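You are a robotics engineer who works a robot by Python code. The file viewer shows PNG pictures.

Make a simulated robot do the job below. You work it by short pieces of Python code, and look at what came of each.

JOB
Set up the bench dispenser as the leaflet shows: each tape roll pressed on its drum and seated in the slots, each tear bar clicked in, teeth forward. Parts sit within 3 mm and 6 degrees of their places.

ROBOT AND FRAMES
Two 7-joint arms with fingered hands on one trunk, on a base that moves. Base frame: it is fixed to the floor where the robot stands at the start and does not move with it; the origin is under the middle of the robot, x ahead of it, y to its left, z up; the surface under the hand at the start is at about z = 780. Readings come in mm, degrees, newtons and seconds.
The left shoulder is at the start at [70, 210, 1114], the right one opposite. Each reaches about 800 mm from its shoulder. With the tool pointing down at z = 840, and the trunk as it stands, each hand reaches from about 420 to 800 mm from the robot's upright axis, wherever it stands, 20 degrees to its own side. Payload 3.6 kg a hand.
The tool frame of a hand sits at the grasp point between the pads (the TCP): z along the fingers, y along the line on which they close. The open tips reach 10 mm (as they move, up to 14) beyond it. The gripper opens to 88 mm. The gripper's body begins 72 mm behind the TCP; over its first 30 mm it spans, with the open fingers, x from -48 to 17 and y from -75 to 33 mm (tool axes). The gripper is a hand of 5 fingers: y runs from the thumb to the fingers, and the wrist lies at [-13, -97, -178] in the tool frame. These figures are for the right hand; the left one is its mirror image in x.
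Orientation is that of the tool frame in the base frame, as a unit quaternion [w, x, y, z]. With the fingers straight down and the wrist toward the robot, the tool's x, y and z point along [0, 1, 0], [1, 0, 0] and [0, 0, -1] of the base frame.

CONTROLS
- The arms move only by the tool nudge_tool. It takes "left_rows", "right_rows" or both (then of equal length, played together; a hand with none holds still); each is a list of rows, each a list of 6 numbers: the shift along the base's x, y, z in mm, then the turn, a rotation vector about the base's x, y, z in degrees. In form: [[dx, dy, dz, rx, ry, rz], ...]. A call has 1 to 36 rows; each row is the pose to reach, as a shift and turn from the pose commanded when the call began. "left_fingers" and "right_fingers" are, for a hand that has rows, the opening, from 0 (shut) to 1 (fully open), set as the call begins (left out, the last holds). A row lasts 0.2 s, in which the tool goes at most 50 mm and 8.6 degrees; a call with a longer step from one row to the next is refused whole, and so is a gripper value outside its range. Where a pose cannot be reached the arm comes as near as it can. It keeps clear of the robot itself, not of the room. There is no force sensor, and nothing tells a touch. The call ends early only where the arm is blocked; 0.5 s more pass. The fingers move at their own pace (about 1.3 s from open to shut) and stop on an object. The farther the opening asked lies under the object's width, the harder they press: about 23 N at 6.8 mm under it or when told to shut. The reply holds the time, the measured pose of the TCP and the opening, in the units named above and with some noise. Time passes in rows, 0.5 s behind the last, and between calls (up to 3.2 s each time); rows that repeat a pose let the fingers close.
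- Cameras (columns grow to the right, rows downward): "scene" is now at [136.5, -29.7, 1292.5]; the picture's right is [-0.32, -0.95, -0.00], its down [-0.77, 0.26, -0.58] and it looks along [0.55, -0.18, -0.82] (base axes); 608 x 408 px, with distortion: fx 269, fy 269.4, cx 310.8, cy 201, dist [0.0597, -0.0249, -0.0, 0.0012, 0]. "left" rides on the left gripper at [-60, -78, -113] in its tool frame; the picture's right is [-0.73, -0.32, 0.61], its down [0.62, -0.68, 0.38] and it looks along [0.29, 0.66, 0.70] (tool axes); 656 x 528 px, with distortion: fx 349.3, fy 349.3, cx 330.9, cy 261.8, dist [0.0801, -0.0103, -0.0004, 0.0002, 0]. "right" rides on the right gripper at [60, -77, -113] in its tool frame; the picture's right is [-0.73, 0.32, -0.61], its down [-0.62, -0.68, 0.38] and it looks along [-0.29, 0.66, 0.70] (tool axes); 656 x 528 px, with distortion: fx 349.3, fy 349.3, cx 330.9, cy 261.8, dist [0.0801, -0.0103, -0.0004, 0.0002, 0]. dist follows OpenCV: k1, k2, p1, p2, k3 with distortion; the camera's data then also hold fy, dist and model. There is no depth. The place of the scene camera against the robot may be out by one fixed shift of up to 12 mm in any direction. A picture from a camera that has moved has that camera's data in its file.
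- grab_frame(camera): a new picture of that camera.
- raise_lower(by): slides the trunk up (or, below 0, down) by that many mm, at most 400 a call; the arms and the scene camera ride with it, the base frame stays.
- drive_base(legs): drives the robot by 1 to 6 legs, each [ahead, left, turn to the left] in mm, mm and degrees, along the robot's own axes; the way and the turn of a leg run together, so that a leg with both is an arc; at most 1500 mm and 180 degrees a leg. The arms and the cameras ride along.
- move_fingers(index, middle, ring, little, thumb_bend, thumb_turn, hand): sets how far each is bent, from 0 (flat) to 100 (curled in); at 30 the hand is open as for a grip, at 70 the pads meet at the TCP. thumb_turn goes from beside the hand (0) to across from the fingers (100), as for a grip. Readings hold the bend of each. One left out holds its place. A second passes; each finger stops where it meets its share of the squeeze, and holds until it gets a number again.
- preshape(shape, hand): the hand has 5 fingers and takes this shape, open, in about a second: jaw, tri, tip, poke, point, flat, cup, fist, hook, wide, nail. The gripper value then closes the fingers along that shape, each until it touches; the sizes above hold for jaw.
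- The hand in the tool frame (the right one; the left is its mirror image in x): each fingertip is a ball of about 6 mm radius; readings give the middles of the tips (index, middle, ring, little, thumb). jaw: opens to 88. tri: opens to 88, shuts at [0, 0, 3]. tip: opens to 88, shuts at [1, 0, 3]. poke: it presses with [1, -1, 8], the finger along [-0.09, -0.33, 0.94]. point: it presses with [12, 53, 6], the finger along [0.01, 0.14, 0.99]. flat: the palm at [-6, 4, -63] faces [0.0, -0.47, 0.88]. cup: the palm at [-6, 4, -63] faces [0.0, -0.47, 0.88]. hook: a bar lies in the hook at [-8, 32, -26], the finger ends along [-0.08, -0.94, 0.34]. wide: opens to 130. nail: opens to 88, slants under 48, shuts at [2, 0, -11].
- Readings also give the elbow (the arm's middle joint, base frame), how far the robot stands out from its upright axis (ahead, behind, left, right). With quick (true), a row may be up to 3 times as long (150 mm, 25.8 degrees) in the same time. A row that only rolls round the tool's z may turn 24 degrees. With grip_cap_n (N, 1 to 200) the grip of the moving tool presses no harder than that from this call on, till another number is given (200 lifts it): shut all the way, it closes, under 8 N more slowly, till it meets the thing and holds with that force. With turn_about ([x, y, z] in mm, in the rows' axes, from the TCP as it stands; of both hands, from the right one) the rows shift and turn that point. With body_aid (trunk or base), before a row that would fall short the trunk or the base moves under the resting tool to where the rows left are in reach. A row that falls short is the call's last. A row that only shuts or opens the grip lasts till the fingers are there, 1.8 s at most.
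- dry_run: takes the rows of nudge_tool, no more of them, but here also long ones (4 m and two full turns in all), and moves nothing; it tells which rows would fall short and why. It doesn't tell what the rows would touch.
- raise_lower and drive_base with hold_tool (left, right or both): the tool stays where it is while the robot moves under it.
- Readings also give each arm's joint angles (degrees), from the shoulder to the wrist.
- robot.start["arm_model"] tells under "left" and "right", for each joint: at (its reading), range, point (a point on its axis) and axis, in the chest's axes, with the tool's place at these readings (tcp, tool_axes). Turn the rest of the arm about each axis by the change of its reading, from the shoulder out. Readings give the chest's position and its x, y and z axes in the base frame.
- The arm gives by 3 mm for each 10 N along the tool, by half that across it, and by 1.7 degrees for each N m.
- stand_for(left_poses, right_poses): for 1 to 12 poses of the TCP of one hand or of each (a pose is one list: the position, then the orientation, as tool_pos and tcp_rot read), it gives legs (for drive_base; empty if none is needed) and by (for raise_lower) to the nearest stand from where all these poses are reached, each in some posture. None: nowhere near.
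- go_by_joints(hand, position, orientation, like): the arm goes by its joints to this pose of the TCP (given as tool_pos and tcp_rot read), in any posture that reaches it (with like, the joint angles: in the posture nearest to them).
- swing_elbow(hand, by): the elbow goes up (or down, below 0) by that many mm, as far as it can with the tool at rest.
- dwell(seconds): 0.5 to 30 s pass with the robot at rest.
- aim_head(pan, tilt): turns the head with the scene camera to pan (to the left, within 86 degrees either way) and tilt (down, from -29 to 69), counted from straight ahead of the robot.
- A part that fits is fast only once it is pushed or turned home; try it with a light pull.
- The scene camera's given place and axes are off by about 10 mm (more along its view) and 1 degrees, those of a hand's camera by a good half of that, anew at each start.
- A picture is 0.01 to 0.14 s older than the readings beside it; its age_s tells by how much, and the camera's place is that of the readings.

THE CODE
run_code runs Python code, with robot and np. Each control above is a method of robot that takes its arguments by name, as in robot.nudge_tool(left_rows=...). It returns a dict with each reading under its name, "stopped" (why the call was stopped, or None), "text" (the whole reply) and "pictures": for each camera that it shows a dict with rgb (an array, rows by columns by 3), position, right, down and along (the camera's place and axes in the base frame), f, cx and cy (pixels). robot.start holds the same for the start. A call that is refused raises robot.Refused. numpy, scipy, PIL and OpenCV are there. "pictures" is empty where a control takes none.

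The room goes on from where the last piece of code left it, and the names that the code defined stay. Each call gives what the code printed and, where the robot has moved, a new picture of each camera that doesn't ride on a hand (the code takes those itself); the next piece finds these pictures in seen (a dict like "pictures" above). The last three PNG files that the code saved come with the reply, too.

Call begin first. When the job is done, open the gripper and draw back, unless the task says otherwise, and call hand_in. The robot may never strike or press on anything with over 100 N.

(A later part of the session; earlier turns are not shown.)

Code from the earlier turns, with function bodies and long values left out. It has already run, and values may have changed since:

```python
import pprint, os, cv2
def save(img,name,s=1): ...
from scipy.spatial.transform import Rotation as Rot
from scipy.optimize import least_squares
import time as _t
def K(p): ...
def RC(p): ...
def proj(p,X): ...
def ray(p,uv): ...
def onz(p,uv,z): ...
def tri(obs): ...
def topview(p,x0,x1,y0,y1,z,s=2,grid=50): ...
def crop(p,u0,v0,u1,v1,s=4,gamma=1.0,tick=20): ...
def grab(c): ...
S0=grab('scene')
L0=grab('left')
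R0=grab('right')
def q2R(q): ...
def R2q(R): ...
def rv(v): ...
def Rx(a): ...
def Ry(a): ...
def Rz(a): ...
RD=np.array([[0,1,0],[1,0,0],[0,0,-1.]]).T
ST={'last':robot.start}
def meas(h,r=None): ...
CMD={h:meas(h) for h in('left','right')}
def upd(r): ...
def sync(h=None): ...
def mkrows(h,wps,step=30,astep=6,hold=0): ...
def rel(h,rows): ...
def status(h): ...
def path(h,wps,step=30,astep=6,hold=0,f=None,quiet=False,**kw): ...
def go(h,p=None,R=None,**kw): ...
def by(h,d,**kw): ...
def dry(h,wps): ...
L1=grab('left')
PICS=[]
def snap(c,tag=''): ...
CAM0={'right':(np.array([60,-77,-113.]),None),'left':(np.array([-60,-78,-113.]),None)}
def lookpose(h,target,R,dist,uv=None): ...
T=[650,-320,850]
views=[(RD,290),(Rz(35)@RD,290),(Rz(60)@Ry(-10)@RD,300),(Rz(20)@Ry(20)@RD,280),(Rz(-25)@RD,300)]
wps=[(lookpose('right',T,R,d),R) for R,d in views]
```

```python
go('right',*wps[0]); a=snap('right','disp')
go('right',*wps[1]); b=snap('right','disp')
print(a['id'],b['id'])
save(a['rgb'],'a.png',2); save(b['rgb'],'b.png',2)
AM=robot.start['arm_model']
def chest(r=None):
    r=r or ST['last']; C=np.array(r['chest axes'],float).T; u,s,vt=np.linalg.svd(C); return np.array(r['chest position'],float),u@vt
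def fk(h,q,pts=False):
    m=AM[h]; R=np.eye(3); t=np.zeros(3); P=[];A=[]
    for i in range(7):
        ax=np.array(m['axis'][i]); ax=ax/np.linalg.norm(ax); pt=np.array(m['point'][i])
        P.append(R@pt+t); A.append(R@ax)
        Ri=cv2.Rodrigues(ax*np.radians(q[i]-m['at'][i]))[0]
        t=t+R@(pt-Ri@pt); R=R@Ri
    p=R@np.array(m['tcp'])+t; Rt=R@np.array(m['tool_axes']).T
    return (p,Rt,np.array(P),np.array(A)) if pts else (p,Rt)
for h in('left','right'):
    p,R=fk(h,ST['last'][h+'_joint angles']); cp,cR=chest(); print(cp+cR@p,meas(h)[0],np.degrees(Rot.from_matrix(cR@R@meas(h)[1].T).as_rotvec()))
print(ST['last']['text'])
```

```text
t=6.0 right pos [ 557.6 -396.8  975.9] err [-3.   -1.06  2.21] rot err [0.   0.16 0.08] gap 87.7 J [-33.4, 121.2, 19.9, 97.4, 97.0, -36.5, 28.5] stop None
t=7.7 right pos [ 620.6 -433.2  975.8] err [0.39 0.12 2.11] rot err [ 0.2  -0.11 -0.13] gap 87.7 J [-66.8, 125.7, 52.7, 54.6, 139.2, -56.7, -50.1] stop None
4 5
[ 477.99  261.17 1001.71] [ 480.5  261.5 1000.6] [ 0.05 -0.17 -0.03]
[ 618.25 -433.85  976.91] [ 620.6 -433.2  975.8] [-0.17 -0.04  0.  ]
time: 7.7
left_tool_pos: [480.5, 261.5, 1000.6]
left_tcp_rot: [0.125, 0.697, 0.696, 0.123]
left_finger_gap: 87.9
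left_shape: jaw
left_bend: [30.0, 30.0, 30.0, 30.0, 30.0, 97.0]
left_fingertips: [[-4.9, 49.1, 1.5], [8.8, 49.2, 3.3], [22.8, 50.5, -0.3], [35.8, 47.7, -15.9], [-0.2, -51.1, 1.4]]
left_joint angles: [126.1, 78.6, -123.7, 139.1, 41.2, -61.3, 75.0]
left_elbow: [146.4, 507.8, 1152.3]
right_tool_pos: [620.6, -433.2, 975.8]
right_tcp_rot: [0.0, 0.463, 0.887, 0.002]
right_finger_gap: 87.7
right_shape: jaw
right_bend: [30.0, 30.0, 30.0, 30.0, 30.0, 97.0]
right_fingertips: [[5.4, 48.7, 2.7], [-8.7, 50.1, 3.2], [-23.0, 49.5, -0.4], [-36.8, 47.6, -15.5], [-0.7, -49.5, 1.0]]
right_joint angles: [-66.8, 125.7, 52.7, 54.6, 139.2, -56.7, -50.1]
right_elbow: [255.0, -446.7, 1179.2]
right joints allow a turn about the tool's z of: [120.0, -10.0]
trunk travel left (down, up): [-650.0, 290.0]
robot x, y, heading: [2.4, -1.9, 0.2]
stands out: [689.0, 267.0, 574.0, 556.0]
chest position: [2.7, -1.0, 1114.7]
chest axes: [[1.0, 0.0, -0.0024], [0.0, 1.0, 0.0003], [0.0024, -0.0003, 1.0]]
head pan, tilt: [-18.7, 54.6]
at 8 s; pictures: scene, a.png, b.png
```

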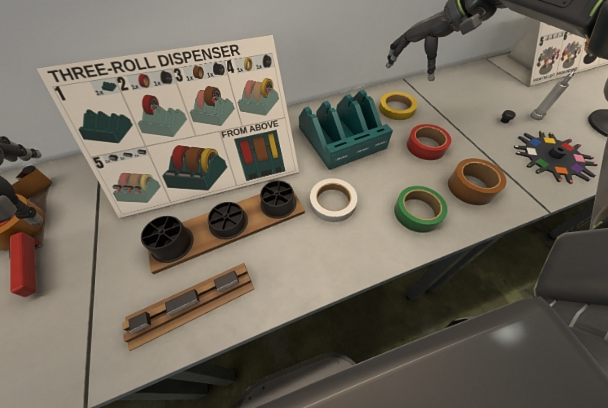

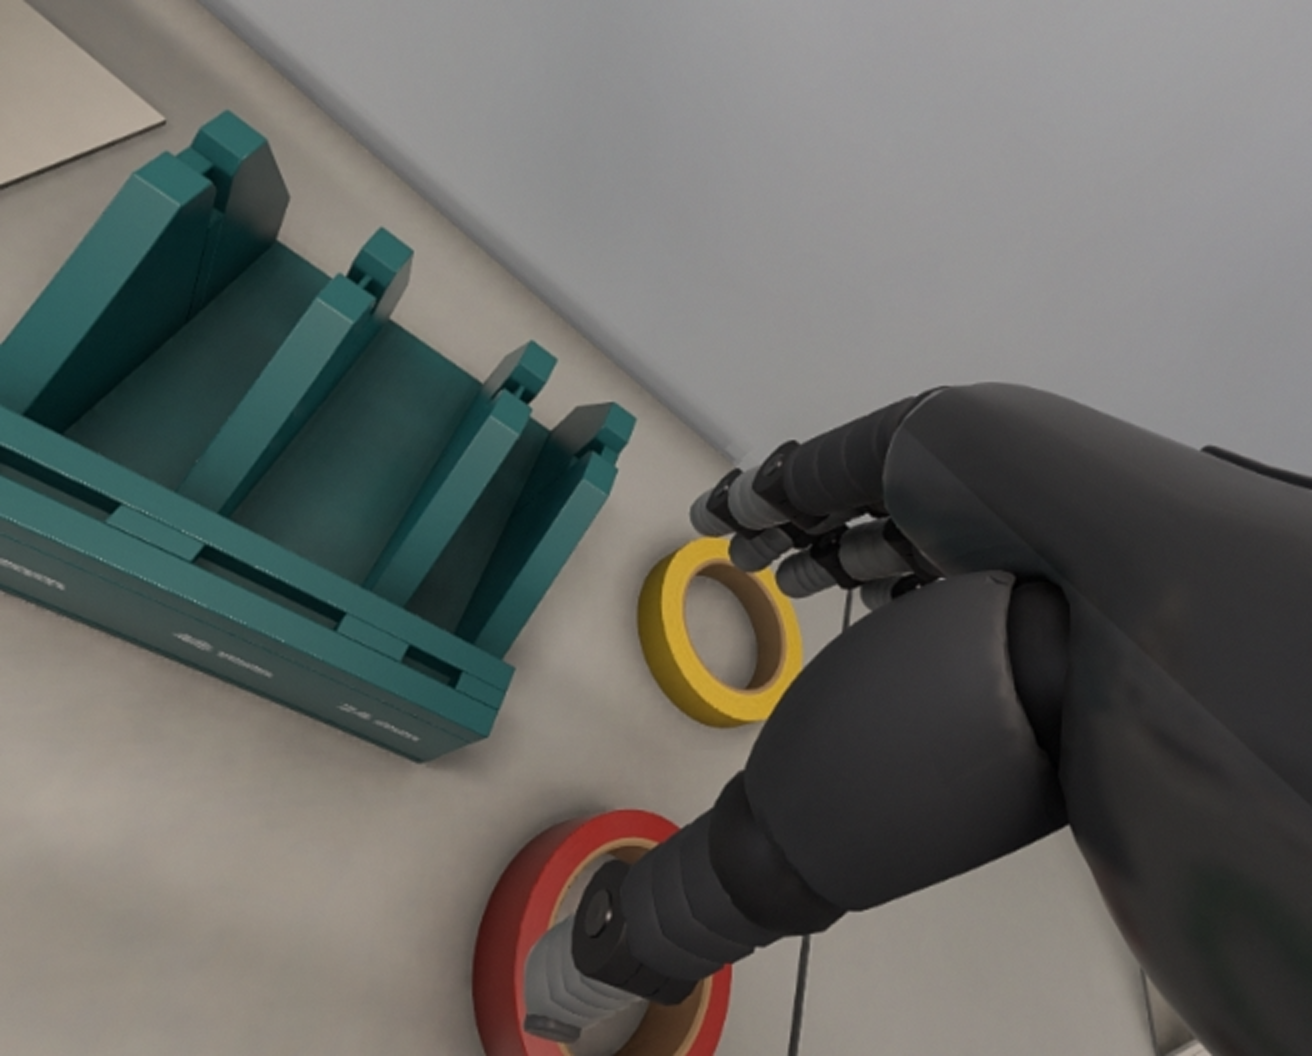

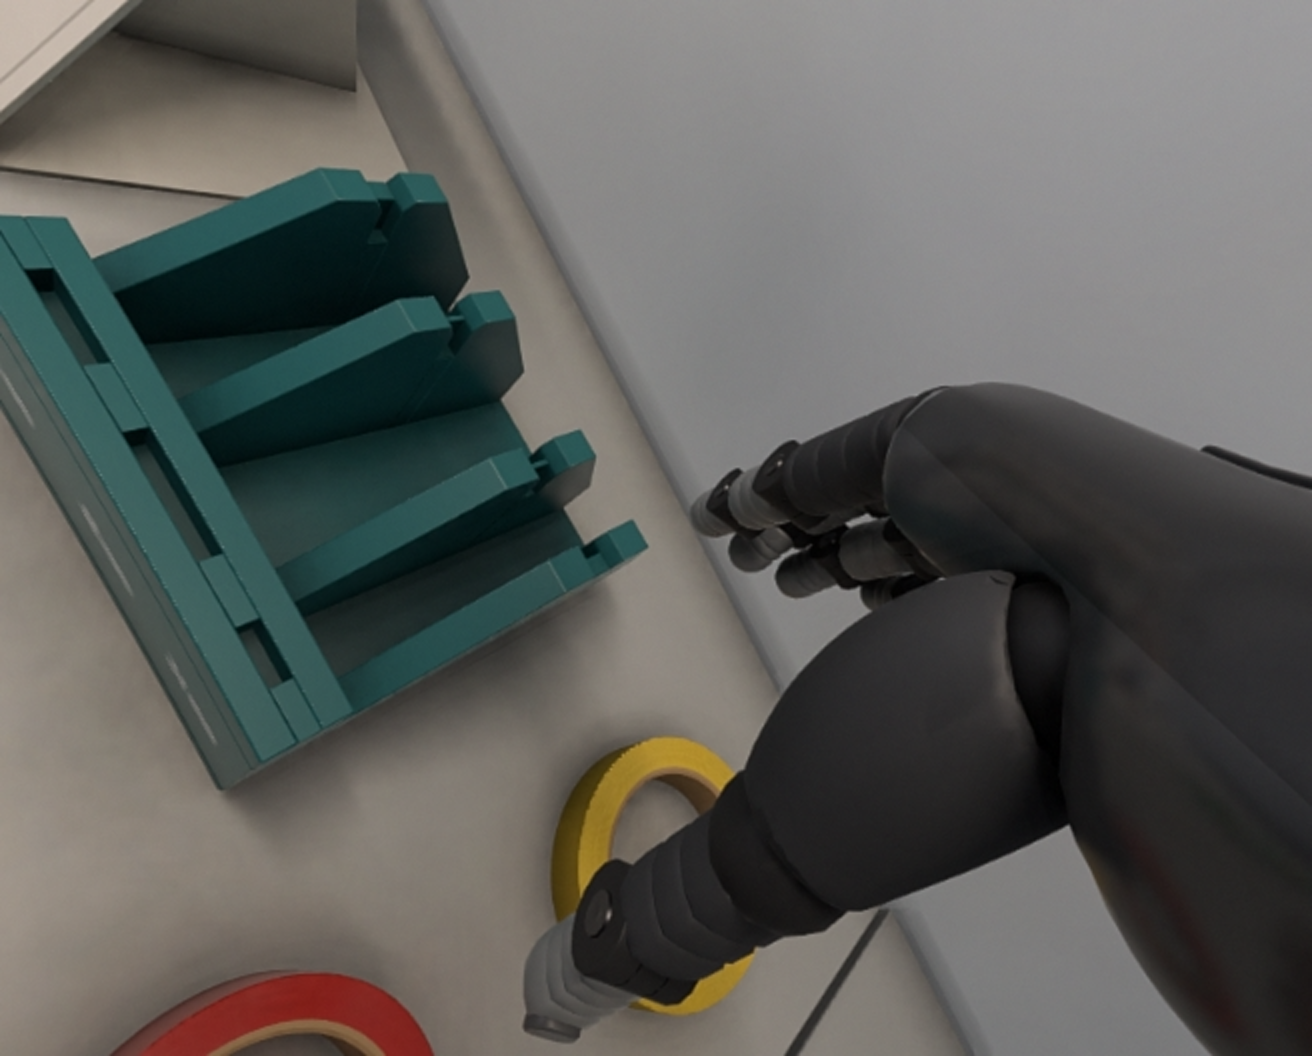

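```python
def camintool(p):
    h=p['cam']; tp,tR=meas(h,p['rd']); return tR.T@(p['position']-tp), np.degrees(Rot.from_matrix((RC(p)@tR).T@CAM0[h][1]).as_rotvec())
for p in PICS:
    if p['cam']!='scene': print(p['id'],p['cam'],*camintool(p))
for i in range(5):
    r=upd(robot.dwell(seconds=0.5)); q=grab('right'); ql=grab('left')
    cp,cR=chest(); 
    print(r['time'],r['right_tool_pos'],r['right_tcp_rot'],q['position'],cp+cR@fk('right',r['right_joint angles'])[0],r['chest position'],r['robot x, y, heading'],r['left_tool_pos'],ql['position'])
```

```text
1 left [ -61.13  -77.35 -114.68] [0. 0. 0.]
2 right [  59.91  -77.73 -112.78] [0. 0. 0.]
3 left [ -59.78  -78.31 -114.22] [-0.1   0.01  0.07]
4 right [  61.21  -78.34 -113.98] [ 0.14 -0.01  0.09]
5 right [  59.92  -77.93 -113.37] [ 0.26  0.   -0.08]
8.2 [620.8, -433.2, 975.7] [0.0, 0.463, 0.887, 0.001] [ 522.6 -427.9 1088. ] [ 618.3  -432.88  976.41] [2.8, -1.0, 1114.7] [2.4, -1.9, 0.2] [480.7, 261.5, 1000.5] [ 367.8  202.  1080.8]
8.7 [620.8, -433.3, 975.7] [0.0, 0.463, 0.886, 0.001] [ 522.6 -428.  1087.9] [ 618.3  -432.88  976.41] [2.8, -1.0, 1114.7] [2.4, -1.9, 0.2] [480.7, 261.5, 1000.5] [ 367.8  202.  1080.8]
9.2 [620.8, -433.3, 975.7] [0.0, 0.463, 0.886, 0.001] [ 522.6 -428.  1087.9] [ 618.3  -432.88  976.41] [2.8, -1.0, 1114.7] [2.4, -1.9, 0.2] [480.7, 261.5, 1000.5] [ 367.8  202.  1080.8]
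9.8 [620.8, -433.3, 975.7] [0.0, 0.463, 0.886, 0.001] [ 522.6 -428.  1088. ] [ 618.3  -432.88  976.41] [2.8, -1.0, 1114.7] [2.4, -1.9, 0.2] [480.7, 261.5, 1000.5] [ 367.8  202.  1080.8]
10.3 [620.8, -433.3, 975.7] [0.0, 0.463, 0.886, 0.001] [ 522.6 -428.  1087.9] [ 618.3  -432.88  976.41] [2.8, -1.0, 1114.7] [2.4, -1.9, 0.2] [480.7, 261.5, 1000.5] [ 367.8  202.  1080.8]
at 10 s; pictures: scene
```

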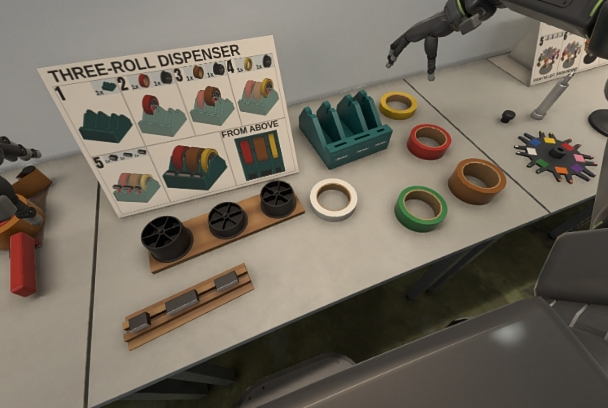

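```python
print(onz(PICS[4],[(102,0),(370,228)],780),onz(PICS[5],[(215,0),(485,525)],780))
def ik(h,p,R,q0,cp=None,cR=None,it=60,margin=1.0):
    if cp is None: cp,cR=chest()
    pl=cR.T@(np.array(p,float)-cp); Rl=cR.T@R; q=np.array(q0,float); lim=np.array(AM[h]['range']); lo=lim[:,0]+margin; hi=lim[:,1]-margin
    q=np.clip(q,lo,hi)
    for k in range(it):
        pp,RR,P,A=fk(h,q,True)
        e=np.r_[pl-pp,200*cv2.Rodrigues(Rl@RR.T)[0].ravel()]
        if np.linalg.norm(e)<0.3: break
        J=np.c_[np.cross(A,pp-P),200*A].T
        act=np.ones(7,bool)
        for _ in range(3):
            Ja=J*act; dq=np.degrees(Ja.T@np.linalg.solve(Ja@Ja.T+100*np.eye(6),e))
            bad=((q<=lo+1e-6)&(dq<0))|((q>=hi-1e-6)&(dq>0))
            if not bad.any(): break
            act&=~bad
        m=np.abs(dq).max()
        if m>20: dq*=20/m
        q=np.clip(q+dq,lo,hi)
    return q,np.linalg.norm(e)
def iks(h,p,R,n=20,cp=None,cR=None,seed=0):
    if cp is None: cp,cR=chest()
    rng=np.random.default_rng(seed); lim=np.array(AM[h]['range']); out=[]
    for i in range(n):
        q,e=ik(h,p,R,lim[:,0]+(lim[:,1]-lim[:,0])*rng.uniform(0.1,0.9,7),cp,cR)
        if e<0.5:
            P=fk(h,q,True)[2]; out.append((float(np.min(np.minimum(q-lim[:,0],lim[:,1]-q))),q,cp+cR@P[3]))
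    return sorted(out,key=lambda x:-x[0])
t0=_t.time()
for R,d in views:
    o=iks('right',lookpose('right',T,R,d),R); print(len(o),o[:2])
print(_t.time()-t0)
```

```text
[[ 840.83 -104.49  780.  ]
 [ 874.48 -497.54  780.  ]] [[ 841.23   34.04  780.  ]
 [ 885.35 -720.31  780.  ]]
14 [(17.926988201150806, array([-31.57, 129.07,  10.58,  96.38, 106.56, -27.94,  25.36]), array([ 197.92, -444.78, 1268.47])), (14.274008647765754, array([128.82,  -6.89, 132.73,  96.47, -86.5 , -47.61, -90.18]), array([ 321.92, -194.37, 1292.21]))]
16 [(10.752284154304604, array([ 115.84,   13.83,  135.25,   53.93, -104.34,  -70.25,  -95.71]), array([ 342.98, -303.2 , 1224.22])), (8.294175528236181, array([-57.71, 134.18,  24.45,  53.78, -12.84,  51.93, 117.61]), array([ 272.31, -421.63, 1211.62]))]
0 []
9 [(8.44915241925139, array([ 108.92,   33.91, -131.81,   32.81,  132.52,  -72.55,  -29.12]), array([ 328.84, -363.19, 1183.29])), (7.31228027334862, array([ 110.61,   32.51, -139.69,   32.89,  139.92,  -71.07,  -30.69]), array([ 329.69, -359.04, 1189.02]))]
12 [(18.710089343810438, array([-31.73, 128.29,  21.48, 111.07,  75.66, -51.34,  80.17]), array([ 197.55, -444.16, 1269.71])), (4.402119383020022, array([138.72, -17.93, 142.6 , 111.05, -87.76, -25.87, -66.55]), array([ 283.77, -132.3 , 1323.2 ]))]
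1.035942792892456
at 10 s; pictures: none, as the robot has not moved
```

```python
_path=path
def go(h,p=None,R=None,hold=2,**kw):
    return path(h,[(CMD[h][0] if p is None else p,R)],hold=hold,**kw)
T=[670,-320,860]
V=[(lookpose('right',T,Ry(10)@RD,260,(150,350)),Ry(10)@RD),
   (lookpose('right',T,Rx(40)@RD,290,(180,300)),Rx(40)@RD),
   (lookpose('right',T,Rz(-35)@RD,300,(220,220)),Rz(-35)@RD),
   (lookpose('right',[620,-320,840],Ry(-25)@RD,300,(200,250)),Ry(-25)@RD)]
for v in V: print(v[0])
dry('right',V)
```

```text
[ 699.25 -364.32  993.48]
[ 629.83 -454.94  945.1 ]
[ 548.12 -313.71  986.28]
[ 487.47 -381.36  935.49]
right hand would fall short: row 1, 2 (row 1: joint 1, 2 at its end (1 is at the shoulder); short by 20.0 mm and 7.0 degrees; another posture of the arm reaches the last pose; with body_aid the robot looks for a place from which the rows are in reach)
right fingertips at the last pose, as now bent (base frame): [[532.0, -376.0, 955.0], [533.0, -390.0, 955.0], [532.0, -404.0, 957.0], [524.0, -417.0, 971.0], [442.0, -381.0, 914.0]]
at 10 s; pictures: scene
```

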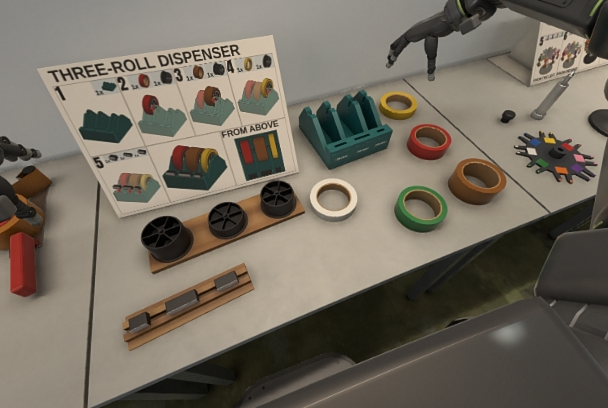

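```python
cp0,cR0=chest()
keys={'top':V[0],'side':V[1],'place45':([690,-270,890],Rz(8)@Rx(45)@RD),'red':([550,-495,800],RD),'yel':([720,-500,795],RD),'drum':([497,-72,810],RD),'drumT':([497,-72,810],Rx(-45)@RD),'drumT2':([497,-72,810],Rz(45)@Rx(-45)@RD),'drumT3':([497,-72,810],Rz(-45)@Rx(-45)@RD)}
for dz in(0,100,180):
    print('dz',dz)
    for k,(p,R) in keys.items():
        o=iks('right',p,R,n=24,cp=cp0+[0,0,dz],cR=cR0)
        o=[x for x in o if x[1][4]>0]
        print('  ',k,len(o),*( (round(o[0][0]),o[0][1].round(),o[0][2].round()) if o else ()))
```

```text
dz 0
   top 8 19 [ 106.   29. -126.   30.  123.  -62.   -4.] [ 345. -336. 1176.]
   side 6 13 [ 81.  53. -78.  29. 133. -68. -21.] [ 278. -436. 1088.]
   place45 6 23 [ 74.  36. -72.  32. 130. -58. -16.] [ 328. -366. 1049.]
   red 8 43 [ 56.  73. -71.  77.  80. -38.   5.] [ 172. -495. 1058.]
   yel 0
   drum 2 15 [  95.   29. -121.  114.   41.  -66.  104.] [ 350. -338. 1126.]
   drumT 1 1 [ 107.  -13. -144.   94.   73.  -80.   95.] [ 359. -125. 1180.]
   drumT2 3 4 [  97.   17. -133.  118.   19.  -77.   70.] [ 370. -280. 1133.]
   drumT3 0
dz 100
   top 9 17 [  98.   29. -130.   34.  126.  -50.   -3.] [ 348. -341. 1235.]
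   side 0
   place45 0
   red 10 42 [ 28.  56. -34.  63.  69. -39.  -8.] [ 178. -455. 1063.]
   yel 0
   drum 3 18 [  77.   28. -117.  103.   27.  -63.  103.] [ 344. -330. 1138.]
   drumT 4 2 [   9.  -21.  -23.   80.  112.   76. -167.] [139. -88. 940.]
   drumT2 5 7 [ -7. -16. -15. 104. 153.  45. 132.] [  60. -117.  921.]
   drumT3 0
dz 180
   top 9 19 [  85.   25. -126.   21.  129.  -46.  -10.] [ 356. -317. 1255.]
   side 0
   place45 0
   red 10 40 [ 48.  51. -83.  42. 117. -18. -32.] [ 231. -431. 1153.]
   yel 0
   drum 3 23 [  64.   24. -114.   89.   18.  -58.  103.] [ 326. -312. 1157.]
   drumT 5 2 [  17.  -11.  -38.   61.  126.   79. -146.] [ 180. -134. 1017.]
   drumT2 3 11 [  22.   21.  -67.   88.  153.   58. -159.] [ 192. -294. 1025.]
   drumT3 0
at 10 s; pictures: none, as the robot has not moved
```

```python
go('right',[520,-440,1030],RD)
o=iks('right',[560,-440,1030],RD,n=40)
for x in o[:12]: print(round(x[0]),x[1].round(),x[2].round())
```

```text
t=12.8 right pos [ 520.1 -440.6 1029.5] err [ 0.1 -0.6 -0.5] rot err [ 0.08 -0.24 -0.16] gap 87.7 J [-18.8, 109.1, 20.5, 98.0, 97.2, -52.3, 18.2] stop None
31 [-35. 115.  32.  88. 102. -50.  15.] [ 172. -482. 1217.]
23 [-27. 124.  14.  88. 116. -40.  10.] [ 175. -459. 1261.]
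20 [130.  -3. 125.  88. -96. -55. -82.] [ 315. -218. 1300.]
18 [ 119.   73. -110.   88.   89.  -63.   16.] [ 177. -495. 1161.]
17 [134.  -0. 130.  88.  79.  51.  99.] [ 304. -231. 1313.]
16 [123.  -7. 115.  88. -87. -64. -82.] [ 334. -198. 1271.]
16 [123.  -7. 115.  88.  94.  65.  98.] [ 335. -197. 1269.]
9 [116. -10. 106.  88. -79. -72. -81.] [ 349. -185. 1241.]
8 [ -53.  108.   60.   88.  -89.   60. -164.] [ 175. -494. 1174.]
6 [ 141.    7.  141.   88. -115.  -41.  -76.] [ 277. -266. 1335.]
3 [-25. 144.  -9.  88. -18.  26. 160.] [ 201. -393. 1324.]
2 [144.  10. 145.  88.  58.  37. 107.] [ 266. -281. 1340.]
at 13 s; pictures: scene
```

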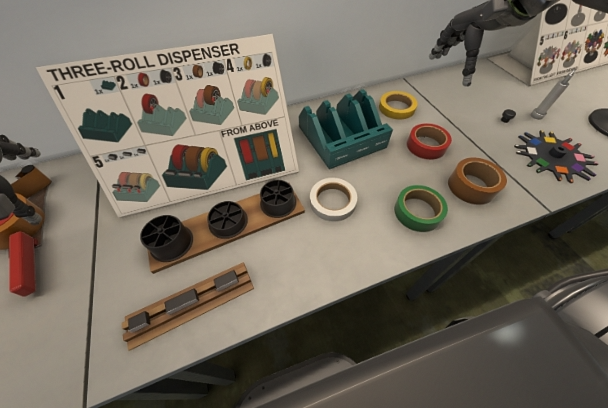

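```python
def byj(h,p,R,like=None):
    kw={} if like is None else {'like':[float(x) for x in like]}
    r=upd(robot.go_by_joints(hand=h,position=[float(x) for x in p],orientation=R2q(R),**kw))
    CMD[h]=(np.array(p,float),R); status(h)
    if r['stopped']: print(r['text'])
    return r
byj('right',[560,-440,1030],RD,[119,73,-110,88,89,-63,16])
dry('right',V)
```

```text
t=16.6 right pos [ 559.3 -441.4 1028.7] err [-0.7 -1.4 -1.3] rot err [ 0.32  0.   -0.08] gap 87.7 J [113.8, 73.7, -102.7, 88.3, 86.9, -64.5, 15.9] stop None
every row is in reach
right fingertips at the last pose, as now bent (base frame): [[533.0, -376.0, 954.0], [534.0, -390.0, 954.0], [533.0, -404.0, 957.0], [524.0, -417.0, 970.0], [443.0, -381.0, 913.0]]
at 17 s; pictures: scene
```

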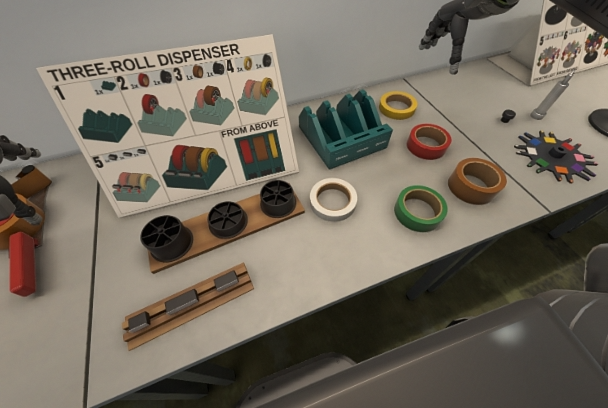

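```python
ids=[]
for v in V:
    go('right',*v); p=snap('right','disp'); ids.append(p['id']); print(p['id'],*camintool(p))
save(PICS[ids[0]]['rgb'],'a.png',2); save(PICS[ids[1]]['rgb'],'b.png',2)
save(np.hstack([PICS[ids[2]]['rgb'],PICS[ids[3]]['rgb']]),'c.png',1.2)
```

```text
t=18.4 right pos [ 696.7 -363.4  992.6] err [-2.55  0.92 -0.88] rot err [0.17 0.06 0.07] gap 87.7 J [100.2, 32.8, -100.0, 33.8, 98.4, -67.6, 0.6] stop None
6 [  59.43  -76.9  -113.84] [ 0.15 -0.08 -0.11]
t=20.5 right pos [ 628.4 -454.6  944.6] err [-1.43  0.34 -0.5 ] rot err [ 0.02 -0.18  0.02] gap 87.7 J [79.7, 54.4, -74.9, 33.0, 130.6, -67.6, -19.4] stop None
7 [  60.46  -78.81 -114.09] [ 0.15 -0.12 -0.09]
t=23.0 right pos [ 546.5 -312.9  987.4] err [-1.62  0.81  1.12] rot err [ 0.   -0.26 -0.08] gap 87.7 J [116.4, 59.0, -113.5, 109.0, 65.1, -81.2, 86.4] stop None
8 [  59.29  -77.06 -112.72] [ 0.06 -0.16  0.12]
t=25.3 right pos [ 488.7 -383.   936.2] err [ 1.23 -1.64  0.71] rot err [ 0.13  0.09 -0.22] gap 87.7 J [112.0, 97.7, -121.9, 127.1, 31.7, -36.4, 59.4] stop None
9 [  60.7   -78.42 -113.99] [ 0.13 -0.04  0.07]
at 25 s; pictures: scene, a.png, b.png, c.png
```

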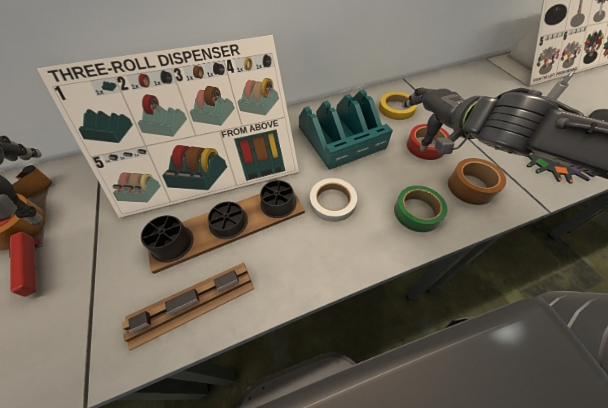

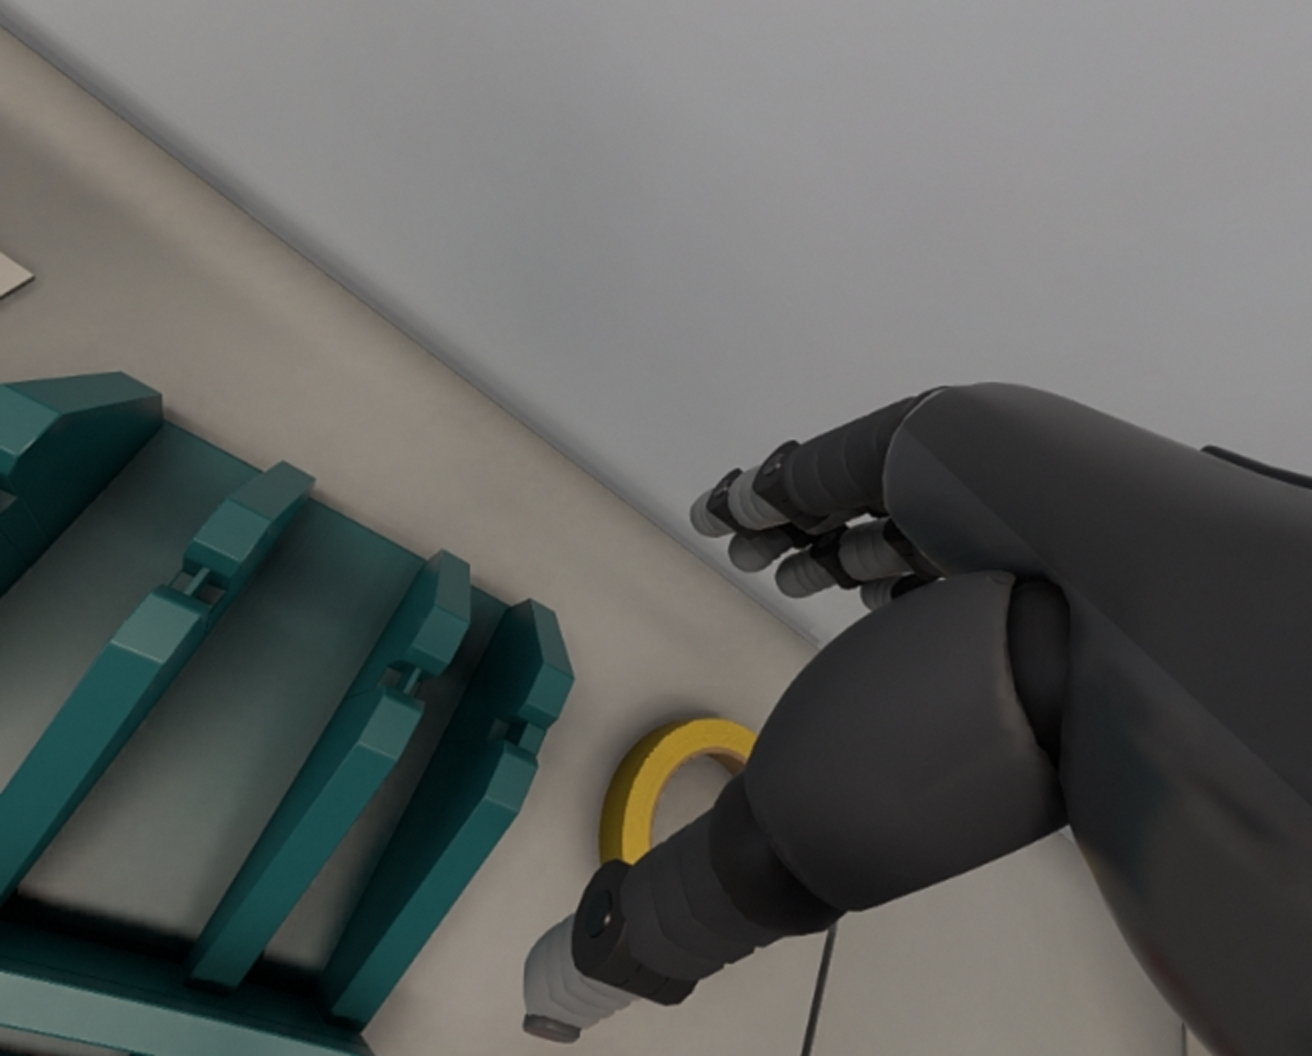

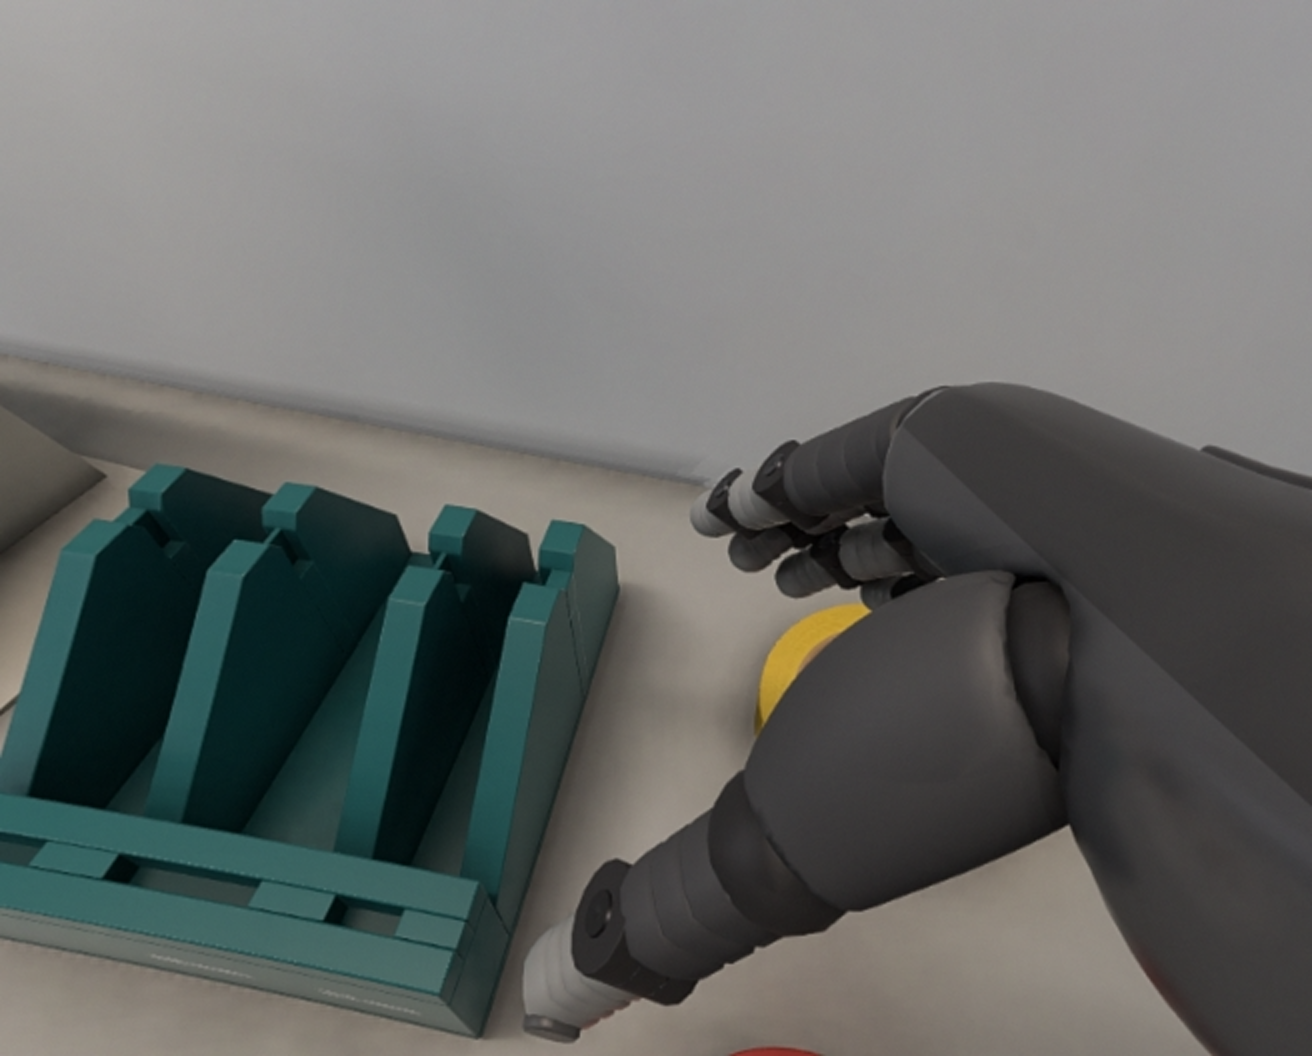

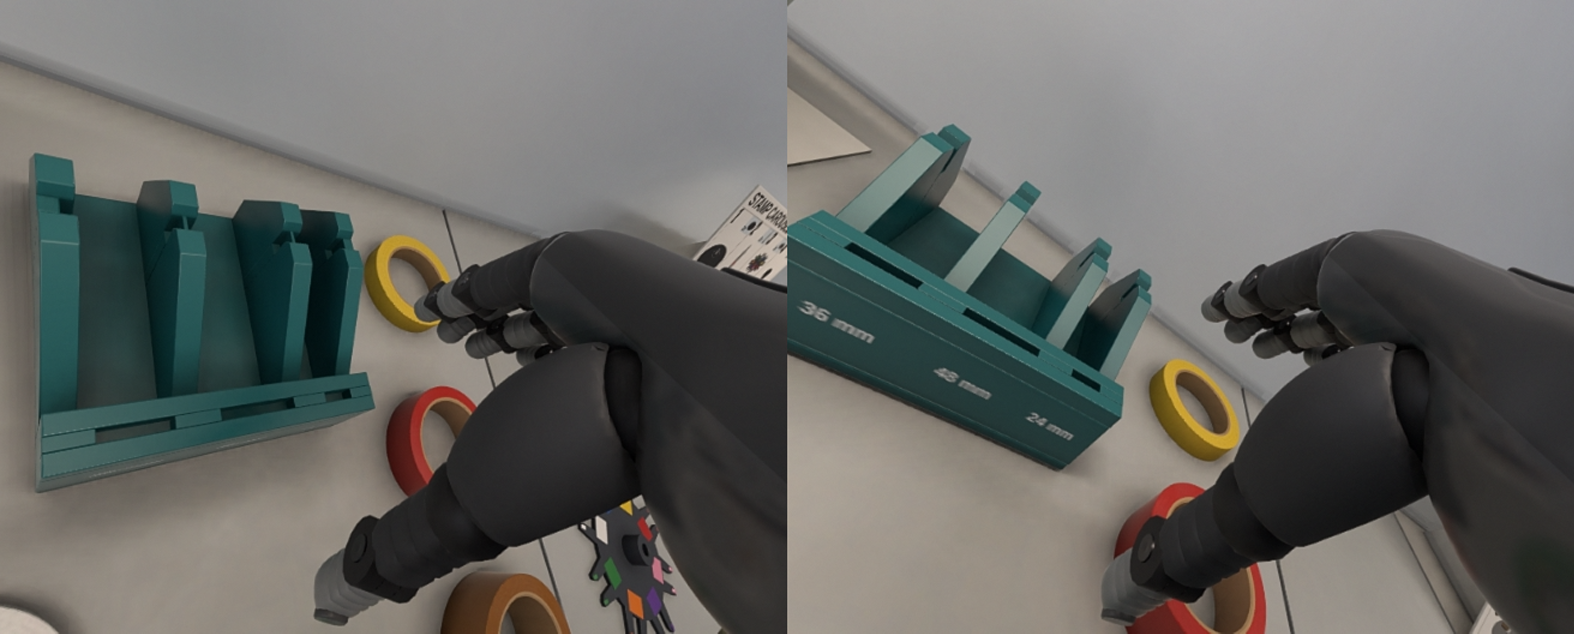

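```python
def sc(d,s): return {k:((np.array(v)+0.5)/s-0.5) for k,v in d.items()}
OB={4:sc({'1FL':(136,174),'1FR':(180,207),'1BL':(228,111),'1BR':(266,139),'2FL':(316,298),'2FR':(352,323),'2BL':(382,227),'2BR':(412,252),'3FL':(491,413),'3FR':(521,434),'3BL':(531,341),'3BR':(557,360),'4FL':(583,477),'4FR':(609,495),'4BL':(613,402),'4BR':(635,419),'tfr':(489,737),'tbr':(515,668),'bfr':(421,763)},2),
5:sc({'1FL':(322,168),'1FR':(336,200),'1BL':(432,174),'1BR':(446,203),'2FL':(399,298),'2FR':(416,331),'2BL':(499,291),'2BR':(515,320),'3FL':(489,457),'3FR':(505,490),'3BL':(580,430),'3BR':(595,457),'4FL':(548,562),'4FR':(564,591),'4BL':(633,519),'4BR':(647,546),'tfr':(262,762),'tbr':(354,712),'bfr':(224,791),'tbl':(67,218)},2),
6:sc({'2FL':(111,640),'2FR':(160,664),'2BL':(223,499),'2BR':(271,522),'3FL':(358,742),'3FR':(397,760),'3BL':(428,599),'3BR':(468,618),'4FL':(486,796),'4FR':(520,812),'4BL':(540,663),'4BR':(574,679),'1BR':(59,415)},2),
7:sc({'1FL':(62,549),'1FR':(96,553),'1BL':(155,464),'1BR':(186,467),'2FL':(207,571),'2FR':(243,575),'2BL':(283,482),'2BR':(315,486),'3FL':(388,599),'3FR':(425,604),'3BL':(445,505),'3BR':(476,509),'4FL':(509,618),'4FR':(545,623),'4BL':(552,520),'4BR':(584,525),'tfr':(442,996),'tbr':(479,883),'bfr':(482,1037)},2),
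8:sc({'1FL':(40,242),'1FR':(79,243),'1BL':(35,153),'1BR':(72,155),'2FL':(179,253),'2FR':(206,254),'2BL':(170,181),'2BR':(196,183),'3BL':(281,202),'3BR':(300,204),'4BL':(334,212),'4BR':(350,213),'tfr':(374,407),'tbr':(366,373),'tfl':(42,481),'tbl':(42,415),'bfl':(37,491)},1.2),
2:{'bfl':np.array((114.5,241)),'bfr':np.array((257,317)),'tfr':np.array((281.5,302.5)),'tbr':np.array((288.3,285)),'tfl':np.array((126,213.5)),'tbl':np.array((142.5,195.3)),'1BL':np.array((205,115)),'1BR':np.array((215,123)),'4BR':np.array((325,207.5))}}
HE={'right':np.zeros(6),'left':np.zeros(6),'scene':np.zeros(6)}
def cor(p,he=None,d=None):
    he=HE[p['cam']] if he is None else he
    M=RC(p); pos=p['position']+M.T@he[:3]; M=rv(he[3:]).T@M
    if d is not None: pos=pos+d[:3]; M=M@rv(d[3:]).T
    q=dict(p); q['position']=pos; q['right'],q['down'],q['along']=M; return q
names=sorted({k for o in OB.values() for k in o}); names=[n for n in names if sum(n in o for o in OB.values())>1]
X0=np.array([tri([(PICS[i],o[n]) for i,o in OB.items() if n in o])[0] for n in names])
pid=list(OB)
def res(x):
    he=x[:6]; D=x[6:6+6*len(pid)].reshape(-1,6); X=x[6+6*len(pid):].reshape(-1,3); r=[he[:3]/5,he[3:]/0.6]
    for j,i in enumerate(pid):
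        q=cor(PICS[i],he,D[j]); ns=[n for n in OB[i] if n in names]
        r.append(((proj(q,X[[names.index(n) for n in ns]])-np.array([OB[i][n] for n in ns]))/0.4).ravel())
        r+= [D[j,:3]/0.6,D[j,3:]/0.1]
    return np.concatenate(r)
s=least_squares(res,np.r_[np.zeros(6+6*len(pid)),X0.ravel()],loss='soft_l1')
cov=np.linalg.inv(s.jac.T@s.jac)
print('he',s.x[:6],np.sqrt(np.diag(cov))[:6],'rms',np.sqrt(np.mean(s.fun**2)))
print(s.x[6:6+6*len(pid)].reshape(-1,6))
HE['right']=s.x[:6].copy()
PT=dict(zip(names,s.x[6+6*len(pid):].reshape(-1,3)))
for n in names: print(n,PT[n])
```

```text
he [-2.62 -6.3   6.18 -0.28  0.16  0.19] [1.52 1.3  2.12 0.19 0.25 0.32] rms 1.4558755953284852
[[ 0.13  0.01  0.08  0.03 -0.13 -0.03]
 [-0.17  0.26  0.14  0.01  0.02  0.08]
 [-1.01 -0.3  -0.1   0.01  0.06 -0.41]
 [ 0.64  0.02 -0.3  -0.02 -0.01  0.06]
 [ 0.39  0.11 -0.33  0.01  0.03  0.08]
 [-0.23 -0.11  0.63 -0.06 -0.04 -0.07]]
1BL [ 701.52 -208.88  874.52]
1BR [ 703.49 -221.77  874.62]
1FL [ 654.98 -214.88  874.11]
1FR [ 656.44 -227.86  874.21]
2BL [ 708.25 -263.98  875.09]
2BR [ 710.35 -277.26  875.03]
2FL [ 662.62 -269.51  873.57]
2FR [ 663.77 -282.7   874.39]
3BL [ 718.02 -330.68  874.23]
3BR [ 719.67 -343.75  874.73]
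3FL [ 670.86 -336.96  875.28]
3FR [ 672.37 -350.32  874.92]
4BL [ 723.11 -374.01  874.84]
4BR [ 724.69 -387.26  875.32]
4FL [ 676.52 -380.66  874.77]
4FR [ 677.76 -393.44  875.66]
bfl [ 556.97 -228.55  781.93]
bfr [ 580.   -406.68  783.21]
tbl [ 582.39 -224.51  846.26]
tbr [ 605.96 -403.16  846.02]
tfl [ 554.24 -228.07  847.55]
tfr [ 579.51 -406.99  845.08]
at 25 s; pictures: none, as the robot has not moved
```

```python
def planeview(p,O,U,W,a0,a1,b0,b1,s=6,gamma=0.6,tick=10):
    As=np.arange(a0,a1,1/s); Bs=np.arange(b1,b0,-1/s); B,A=np.meshgrid(Bs,As,indexing='ij')
    X=np.array(O)+A.reshape(-1,1)*np.array(U)+B.reshape(-1,1)*np.array(W)
    uv=proj(p,X).astype(np.float32).reshape(A.shape+(2,))
    im=cv2.remap(p['rgb'],uv[...,0],uv[...,1],cv2.INTER_CUBIC)
    im=(255*(im/255.)**gamma).astype(np.uint8)
    if tick:
        for a in np.arange(np.ceil(a0/tick)*tick,a1,tick):
            x=int((a-a0)*s); cv2.line(im,(x,0),(x,8),(255,255,0),1); cv2.putText(im,str(int(a)),(x-10,20),0,0.38,(255,255,0),1)
        for b in np.arange(np.ceil(b0/tick)*tick,b1,tick):
            y=int((b1-b)*s); cv2.line(im,(0,y),(8,y),(255,255,0),1); cv2.putText(im,str(int(b)),(10,y+4),0,0.38,(255,255,0),1)
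    return im
yaw=7.45; DR=Rz(yaw); DO=np.array([579.8,-406.8,780.])
for n in names: print(n,DR.T@(PT[n]-DO))
ims=[]
for i,v in((5,167.3),(5,111.8),(7,167.3),(7,111.8),(6,167.3),(8,56.7)):
    ims.append(planeview(cor(PICS[i]),DO+DR@[0,v,0],DR[:,0],[0,0,1],60,200,30,105,s=5,gamma=0.5))
save(np.vstack([np.hstack(ims[i:i+2]) for i in(0,2,4)]),'a.png')
```

```text
1BL [146.36 180.47  94.52]
1BR [146.64 167.43  94.62]
1FL [ 99.43 180.55  94.11]
1FR [ 99.19 167.5   94.21]
2BL [145.89 124.96  95.09]
2BR [146.24 111.52  95.03]
2FL [ 99.92 125.39  93.57]
2FR [ 99.35 112.17  94.39]
3BL [146.92  57.55  94.23]
3BR [146.87  44.38  94.73]
3FL [99.35 57.45 95.28]
3FR [99.11 44.   94.92]
4BL [146.35  13.93  94.84]
4BR [146.2    0.59  95.32]
4FL [99.29 13.38 94.77]
4FR [98.87  0.55 95.66]
bfl [  0.48 179.71   1.93]
bfr [0.22 0.09 3.21]
tbl [ 26.21 180.42  66.26]
tbr [26.41  0.22 66.02]
tfl [ -2.17 180.54  67.55]
tfr [-0.31 -0.15 65.08]
at 25 s; pictures: a.png
```

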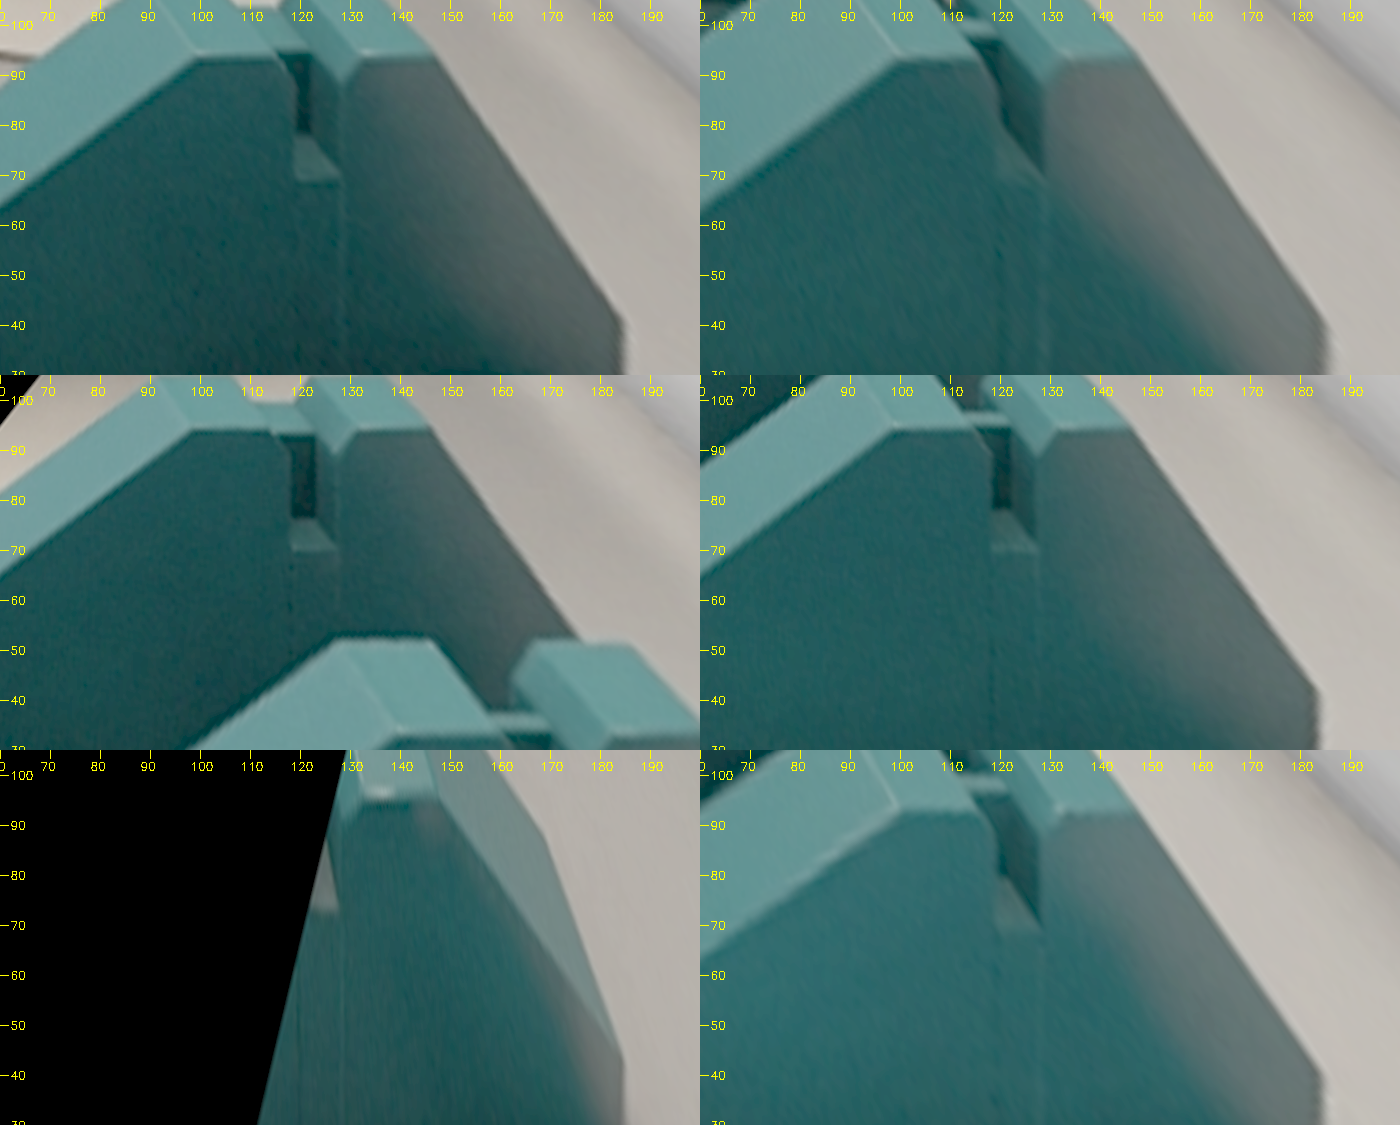

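```python
def handpts(h,wide=False):
    w=72 if wide else 52
    P=[((5,w,0),9),((-9,w,0),9),((-23,w,-2),9),((-37,w-4,-17),9),((0,-w,0),10),((5,w-6,-35),12),((-30,w-10,-45),14),((0,-w+5,-40),15),((5,25,-75),18),((-30,25,-75),18),((-12,-25,-95),34),((-12,-60,-135),36),((60,-77,-113),24),((50,-92,-130),26),((-13,-97,-178),45)]
    X=np.array([p for p,_ in P],float); r=np.array([x for _,x in P],float)
    if h=='left': X[:,0]*=-1
    return X,r
def cyl(X,c,r,z1):
    d=np.hypot(X[:,0]-c[0],X[:,1]-c[1])-r; e=X[:,2]-z1
    return np.where((d>0)&(e>0),np.hypot(d,e),np.maximum(d,e))
def box(Xl,lo,hi):
    q=np.maximum(np.array(lo)-Xl,Xl-np.array(hi)); return np.linalg.norm(np.maximum(q,0),axis=1)+np.minimum(q.max(1),0)
LN=np.array([-0.87,0,0.493]); LU=np.array([0.493,0,0.87])
OBS={'d48':((470,163),42,850),'d24':((484,47),42,826),'d36':((497,-72),42,838),'white':((465,-195),56,806),'green':((375,-360),53,818),'red':((550,-495),53,818),'brown':((395,-515),53,830),'yellow':((720,-500),53,806)}
def dists(X):
    d={'table':X[:,2]-782,'wall':840-0.055*X[:,1]-X[:,0]}
    Y=X-[568,0,781]; d['leaf']=box(np.c_[Y@LU,Y[:,1],Y@LN],[0,-152,-100],[305,270,0])
    d['disp']=box((X-DO)@DR,[0,0,0],[184,181,95])
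    for k,o in OBS.items(): d[k]=cyl(X,*o)
    return d
def clear(h,p,R,wide=False,skip=()):
    X,r=handpts(h,wide); X=X@R.T+p
    d={k:(round(float((v-r).min()),1),int((v-r).argmin())) for k,v in dists(X).items() if k not in skip}
    return sorted(d.items(),key=lambda x:x[1][0])[:2]
def clearpath(h,wps,wide=False,skip=()):
    c=[clear(h,p,R,wide,skip)[0]+(i,) for i,(p,R) in enumerate(mkrows(h,wps,15,4))]
    return min(c,key=lambda x:x[1][0])
VL=[(lookpose('left',[480,100,820],RD,260,(500,330)),RD),
    (lookpose('left',[490,-10,820],Rz(-25)@RD,260,(480,300)),Rz(-25)@RD),
    (lookpose('left',[490,-40,820],Rz(-45)@Ry(-15)@RD,260,(480,260)),Rz(-45)@Ry(-15)@RD),
    (lookpose('left',[350,130,800],Rz(-25)@Ry(15)@RD,240,(560,420)),Rz(-25)@Ry(15)@RD)]
for v in VL: print(v[0],clear('left',*v))
print(clearpath('left',VL)); dry('left',VL)
```

```text
[472.79 147.37 950.8 ] [('d48', (91.3, 4)), ('leaf', (112.3, 0))]
[485.4   47.05 942.63] [('leaf', (94.1, 2)), ('d48', (98.9, 4))]
[484.03  60.38 917.17] [('d48', (50.8, 4)), ('d24', (69.9, 4))]
[442.63 134.5  905.66] [('d48', (33.5, 1)), ('d24', (60.1, 0))]
('d48', (33.5, 1), 31)
every row is in reach
left fingertips at the last pose, as now bent (base frame): [[483.0, 111.0, 893.0], [489.0, 123.0, 891.0], [496.0, 135.0, 894.0], [503.0, 146.0, 910.0], [398.0, 155.0, 919.0]]
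at 25 s; pictures: scene
```

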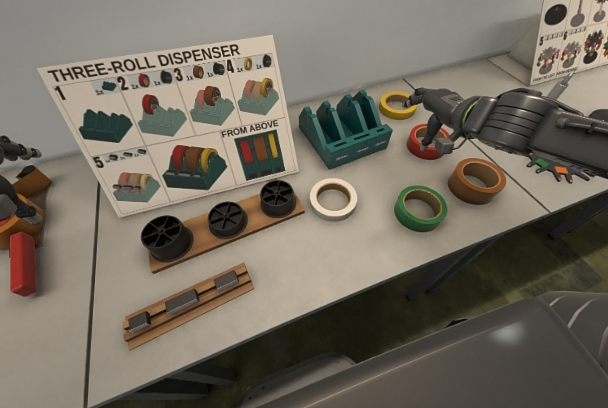

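```python
ids=[]
for v in VL:
    go('left',*v); p=snap('left','drums'); ids.append(p['id']); print(p['id'],*camintool(p))
save(np.hstack([crop(PICS[i],300,0,656,528,s=2,gamma=0.7,tick=40) for i in ids[:2]]),'a.png')
save(np.hstack([crop(PICS[i],300,0,656,528,s=2,gamma=0.7,tick=40) for i in ids[2:]]),'b.png')
```

```text
t=26.9 left pos [471.1 148.3 951. ] err [-1.69  0.93  0.2 ] rot err [0.   0.16 0.  ] gap 87.9 J [117.7, 48.9, -118.0, 129.6, 61.3, -68.3, 88.1] stop None
10 [ -60.6   -77.32 -113.38] [-0.19  0.07 -0.07]
t=28.4 left pos [485.2  45.3 943.7] err [-0.2  -1.75  1.07] rot err [ 0.16 -0.04  0.19] gap 87.9 J [112.9, 35.8, -114.1, 120.5, 64.3, -54.7, 71.3] stop None
11 [ -59.15  -78.89 -113.02] [-0.21  0.08  0.  ]
t=30.0 left pos [482.5  60.7 919.2] err [-1.53  0.32  2.03] rot err [-0.15 -0.06  0.05] gap 87.9 J [105.7, 49.4, -117.1, 125.1, 44.3, -31.5, 59.3] stop None
12 [ -58.69  -76.93 -112.75] [-0.   -0.05  0.07]
t=31.7 left pos [441.6 135.2 908.2] err [-1.03  0.7   2.54] rot err [-0.41 -0.01  0.09] gap 87.9 J [118.3, 45.9, -125.0, 123.4, 80.2, -53.4, 54.4] stop None
13 [ -60.34  -77.58 -113.35] [ 0.05  0.01 -0.02]
at 32 s; pictures: scene, a.png, b.png
```

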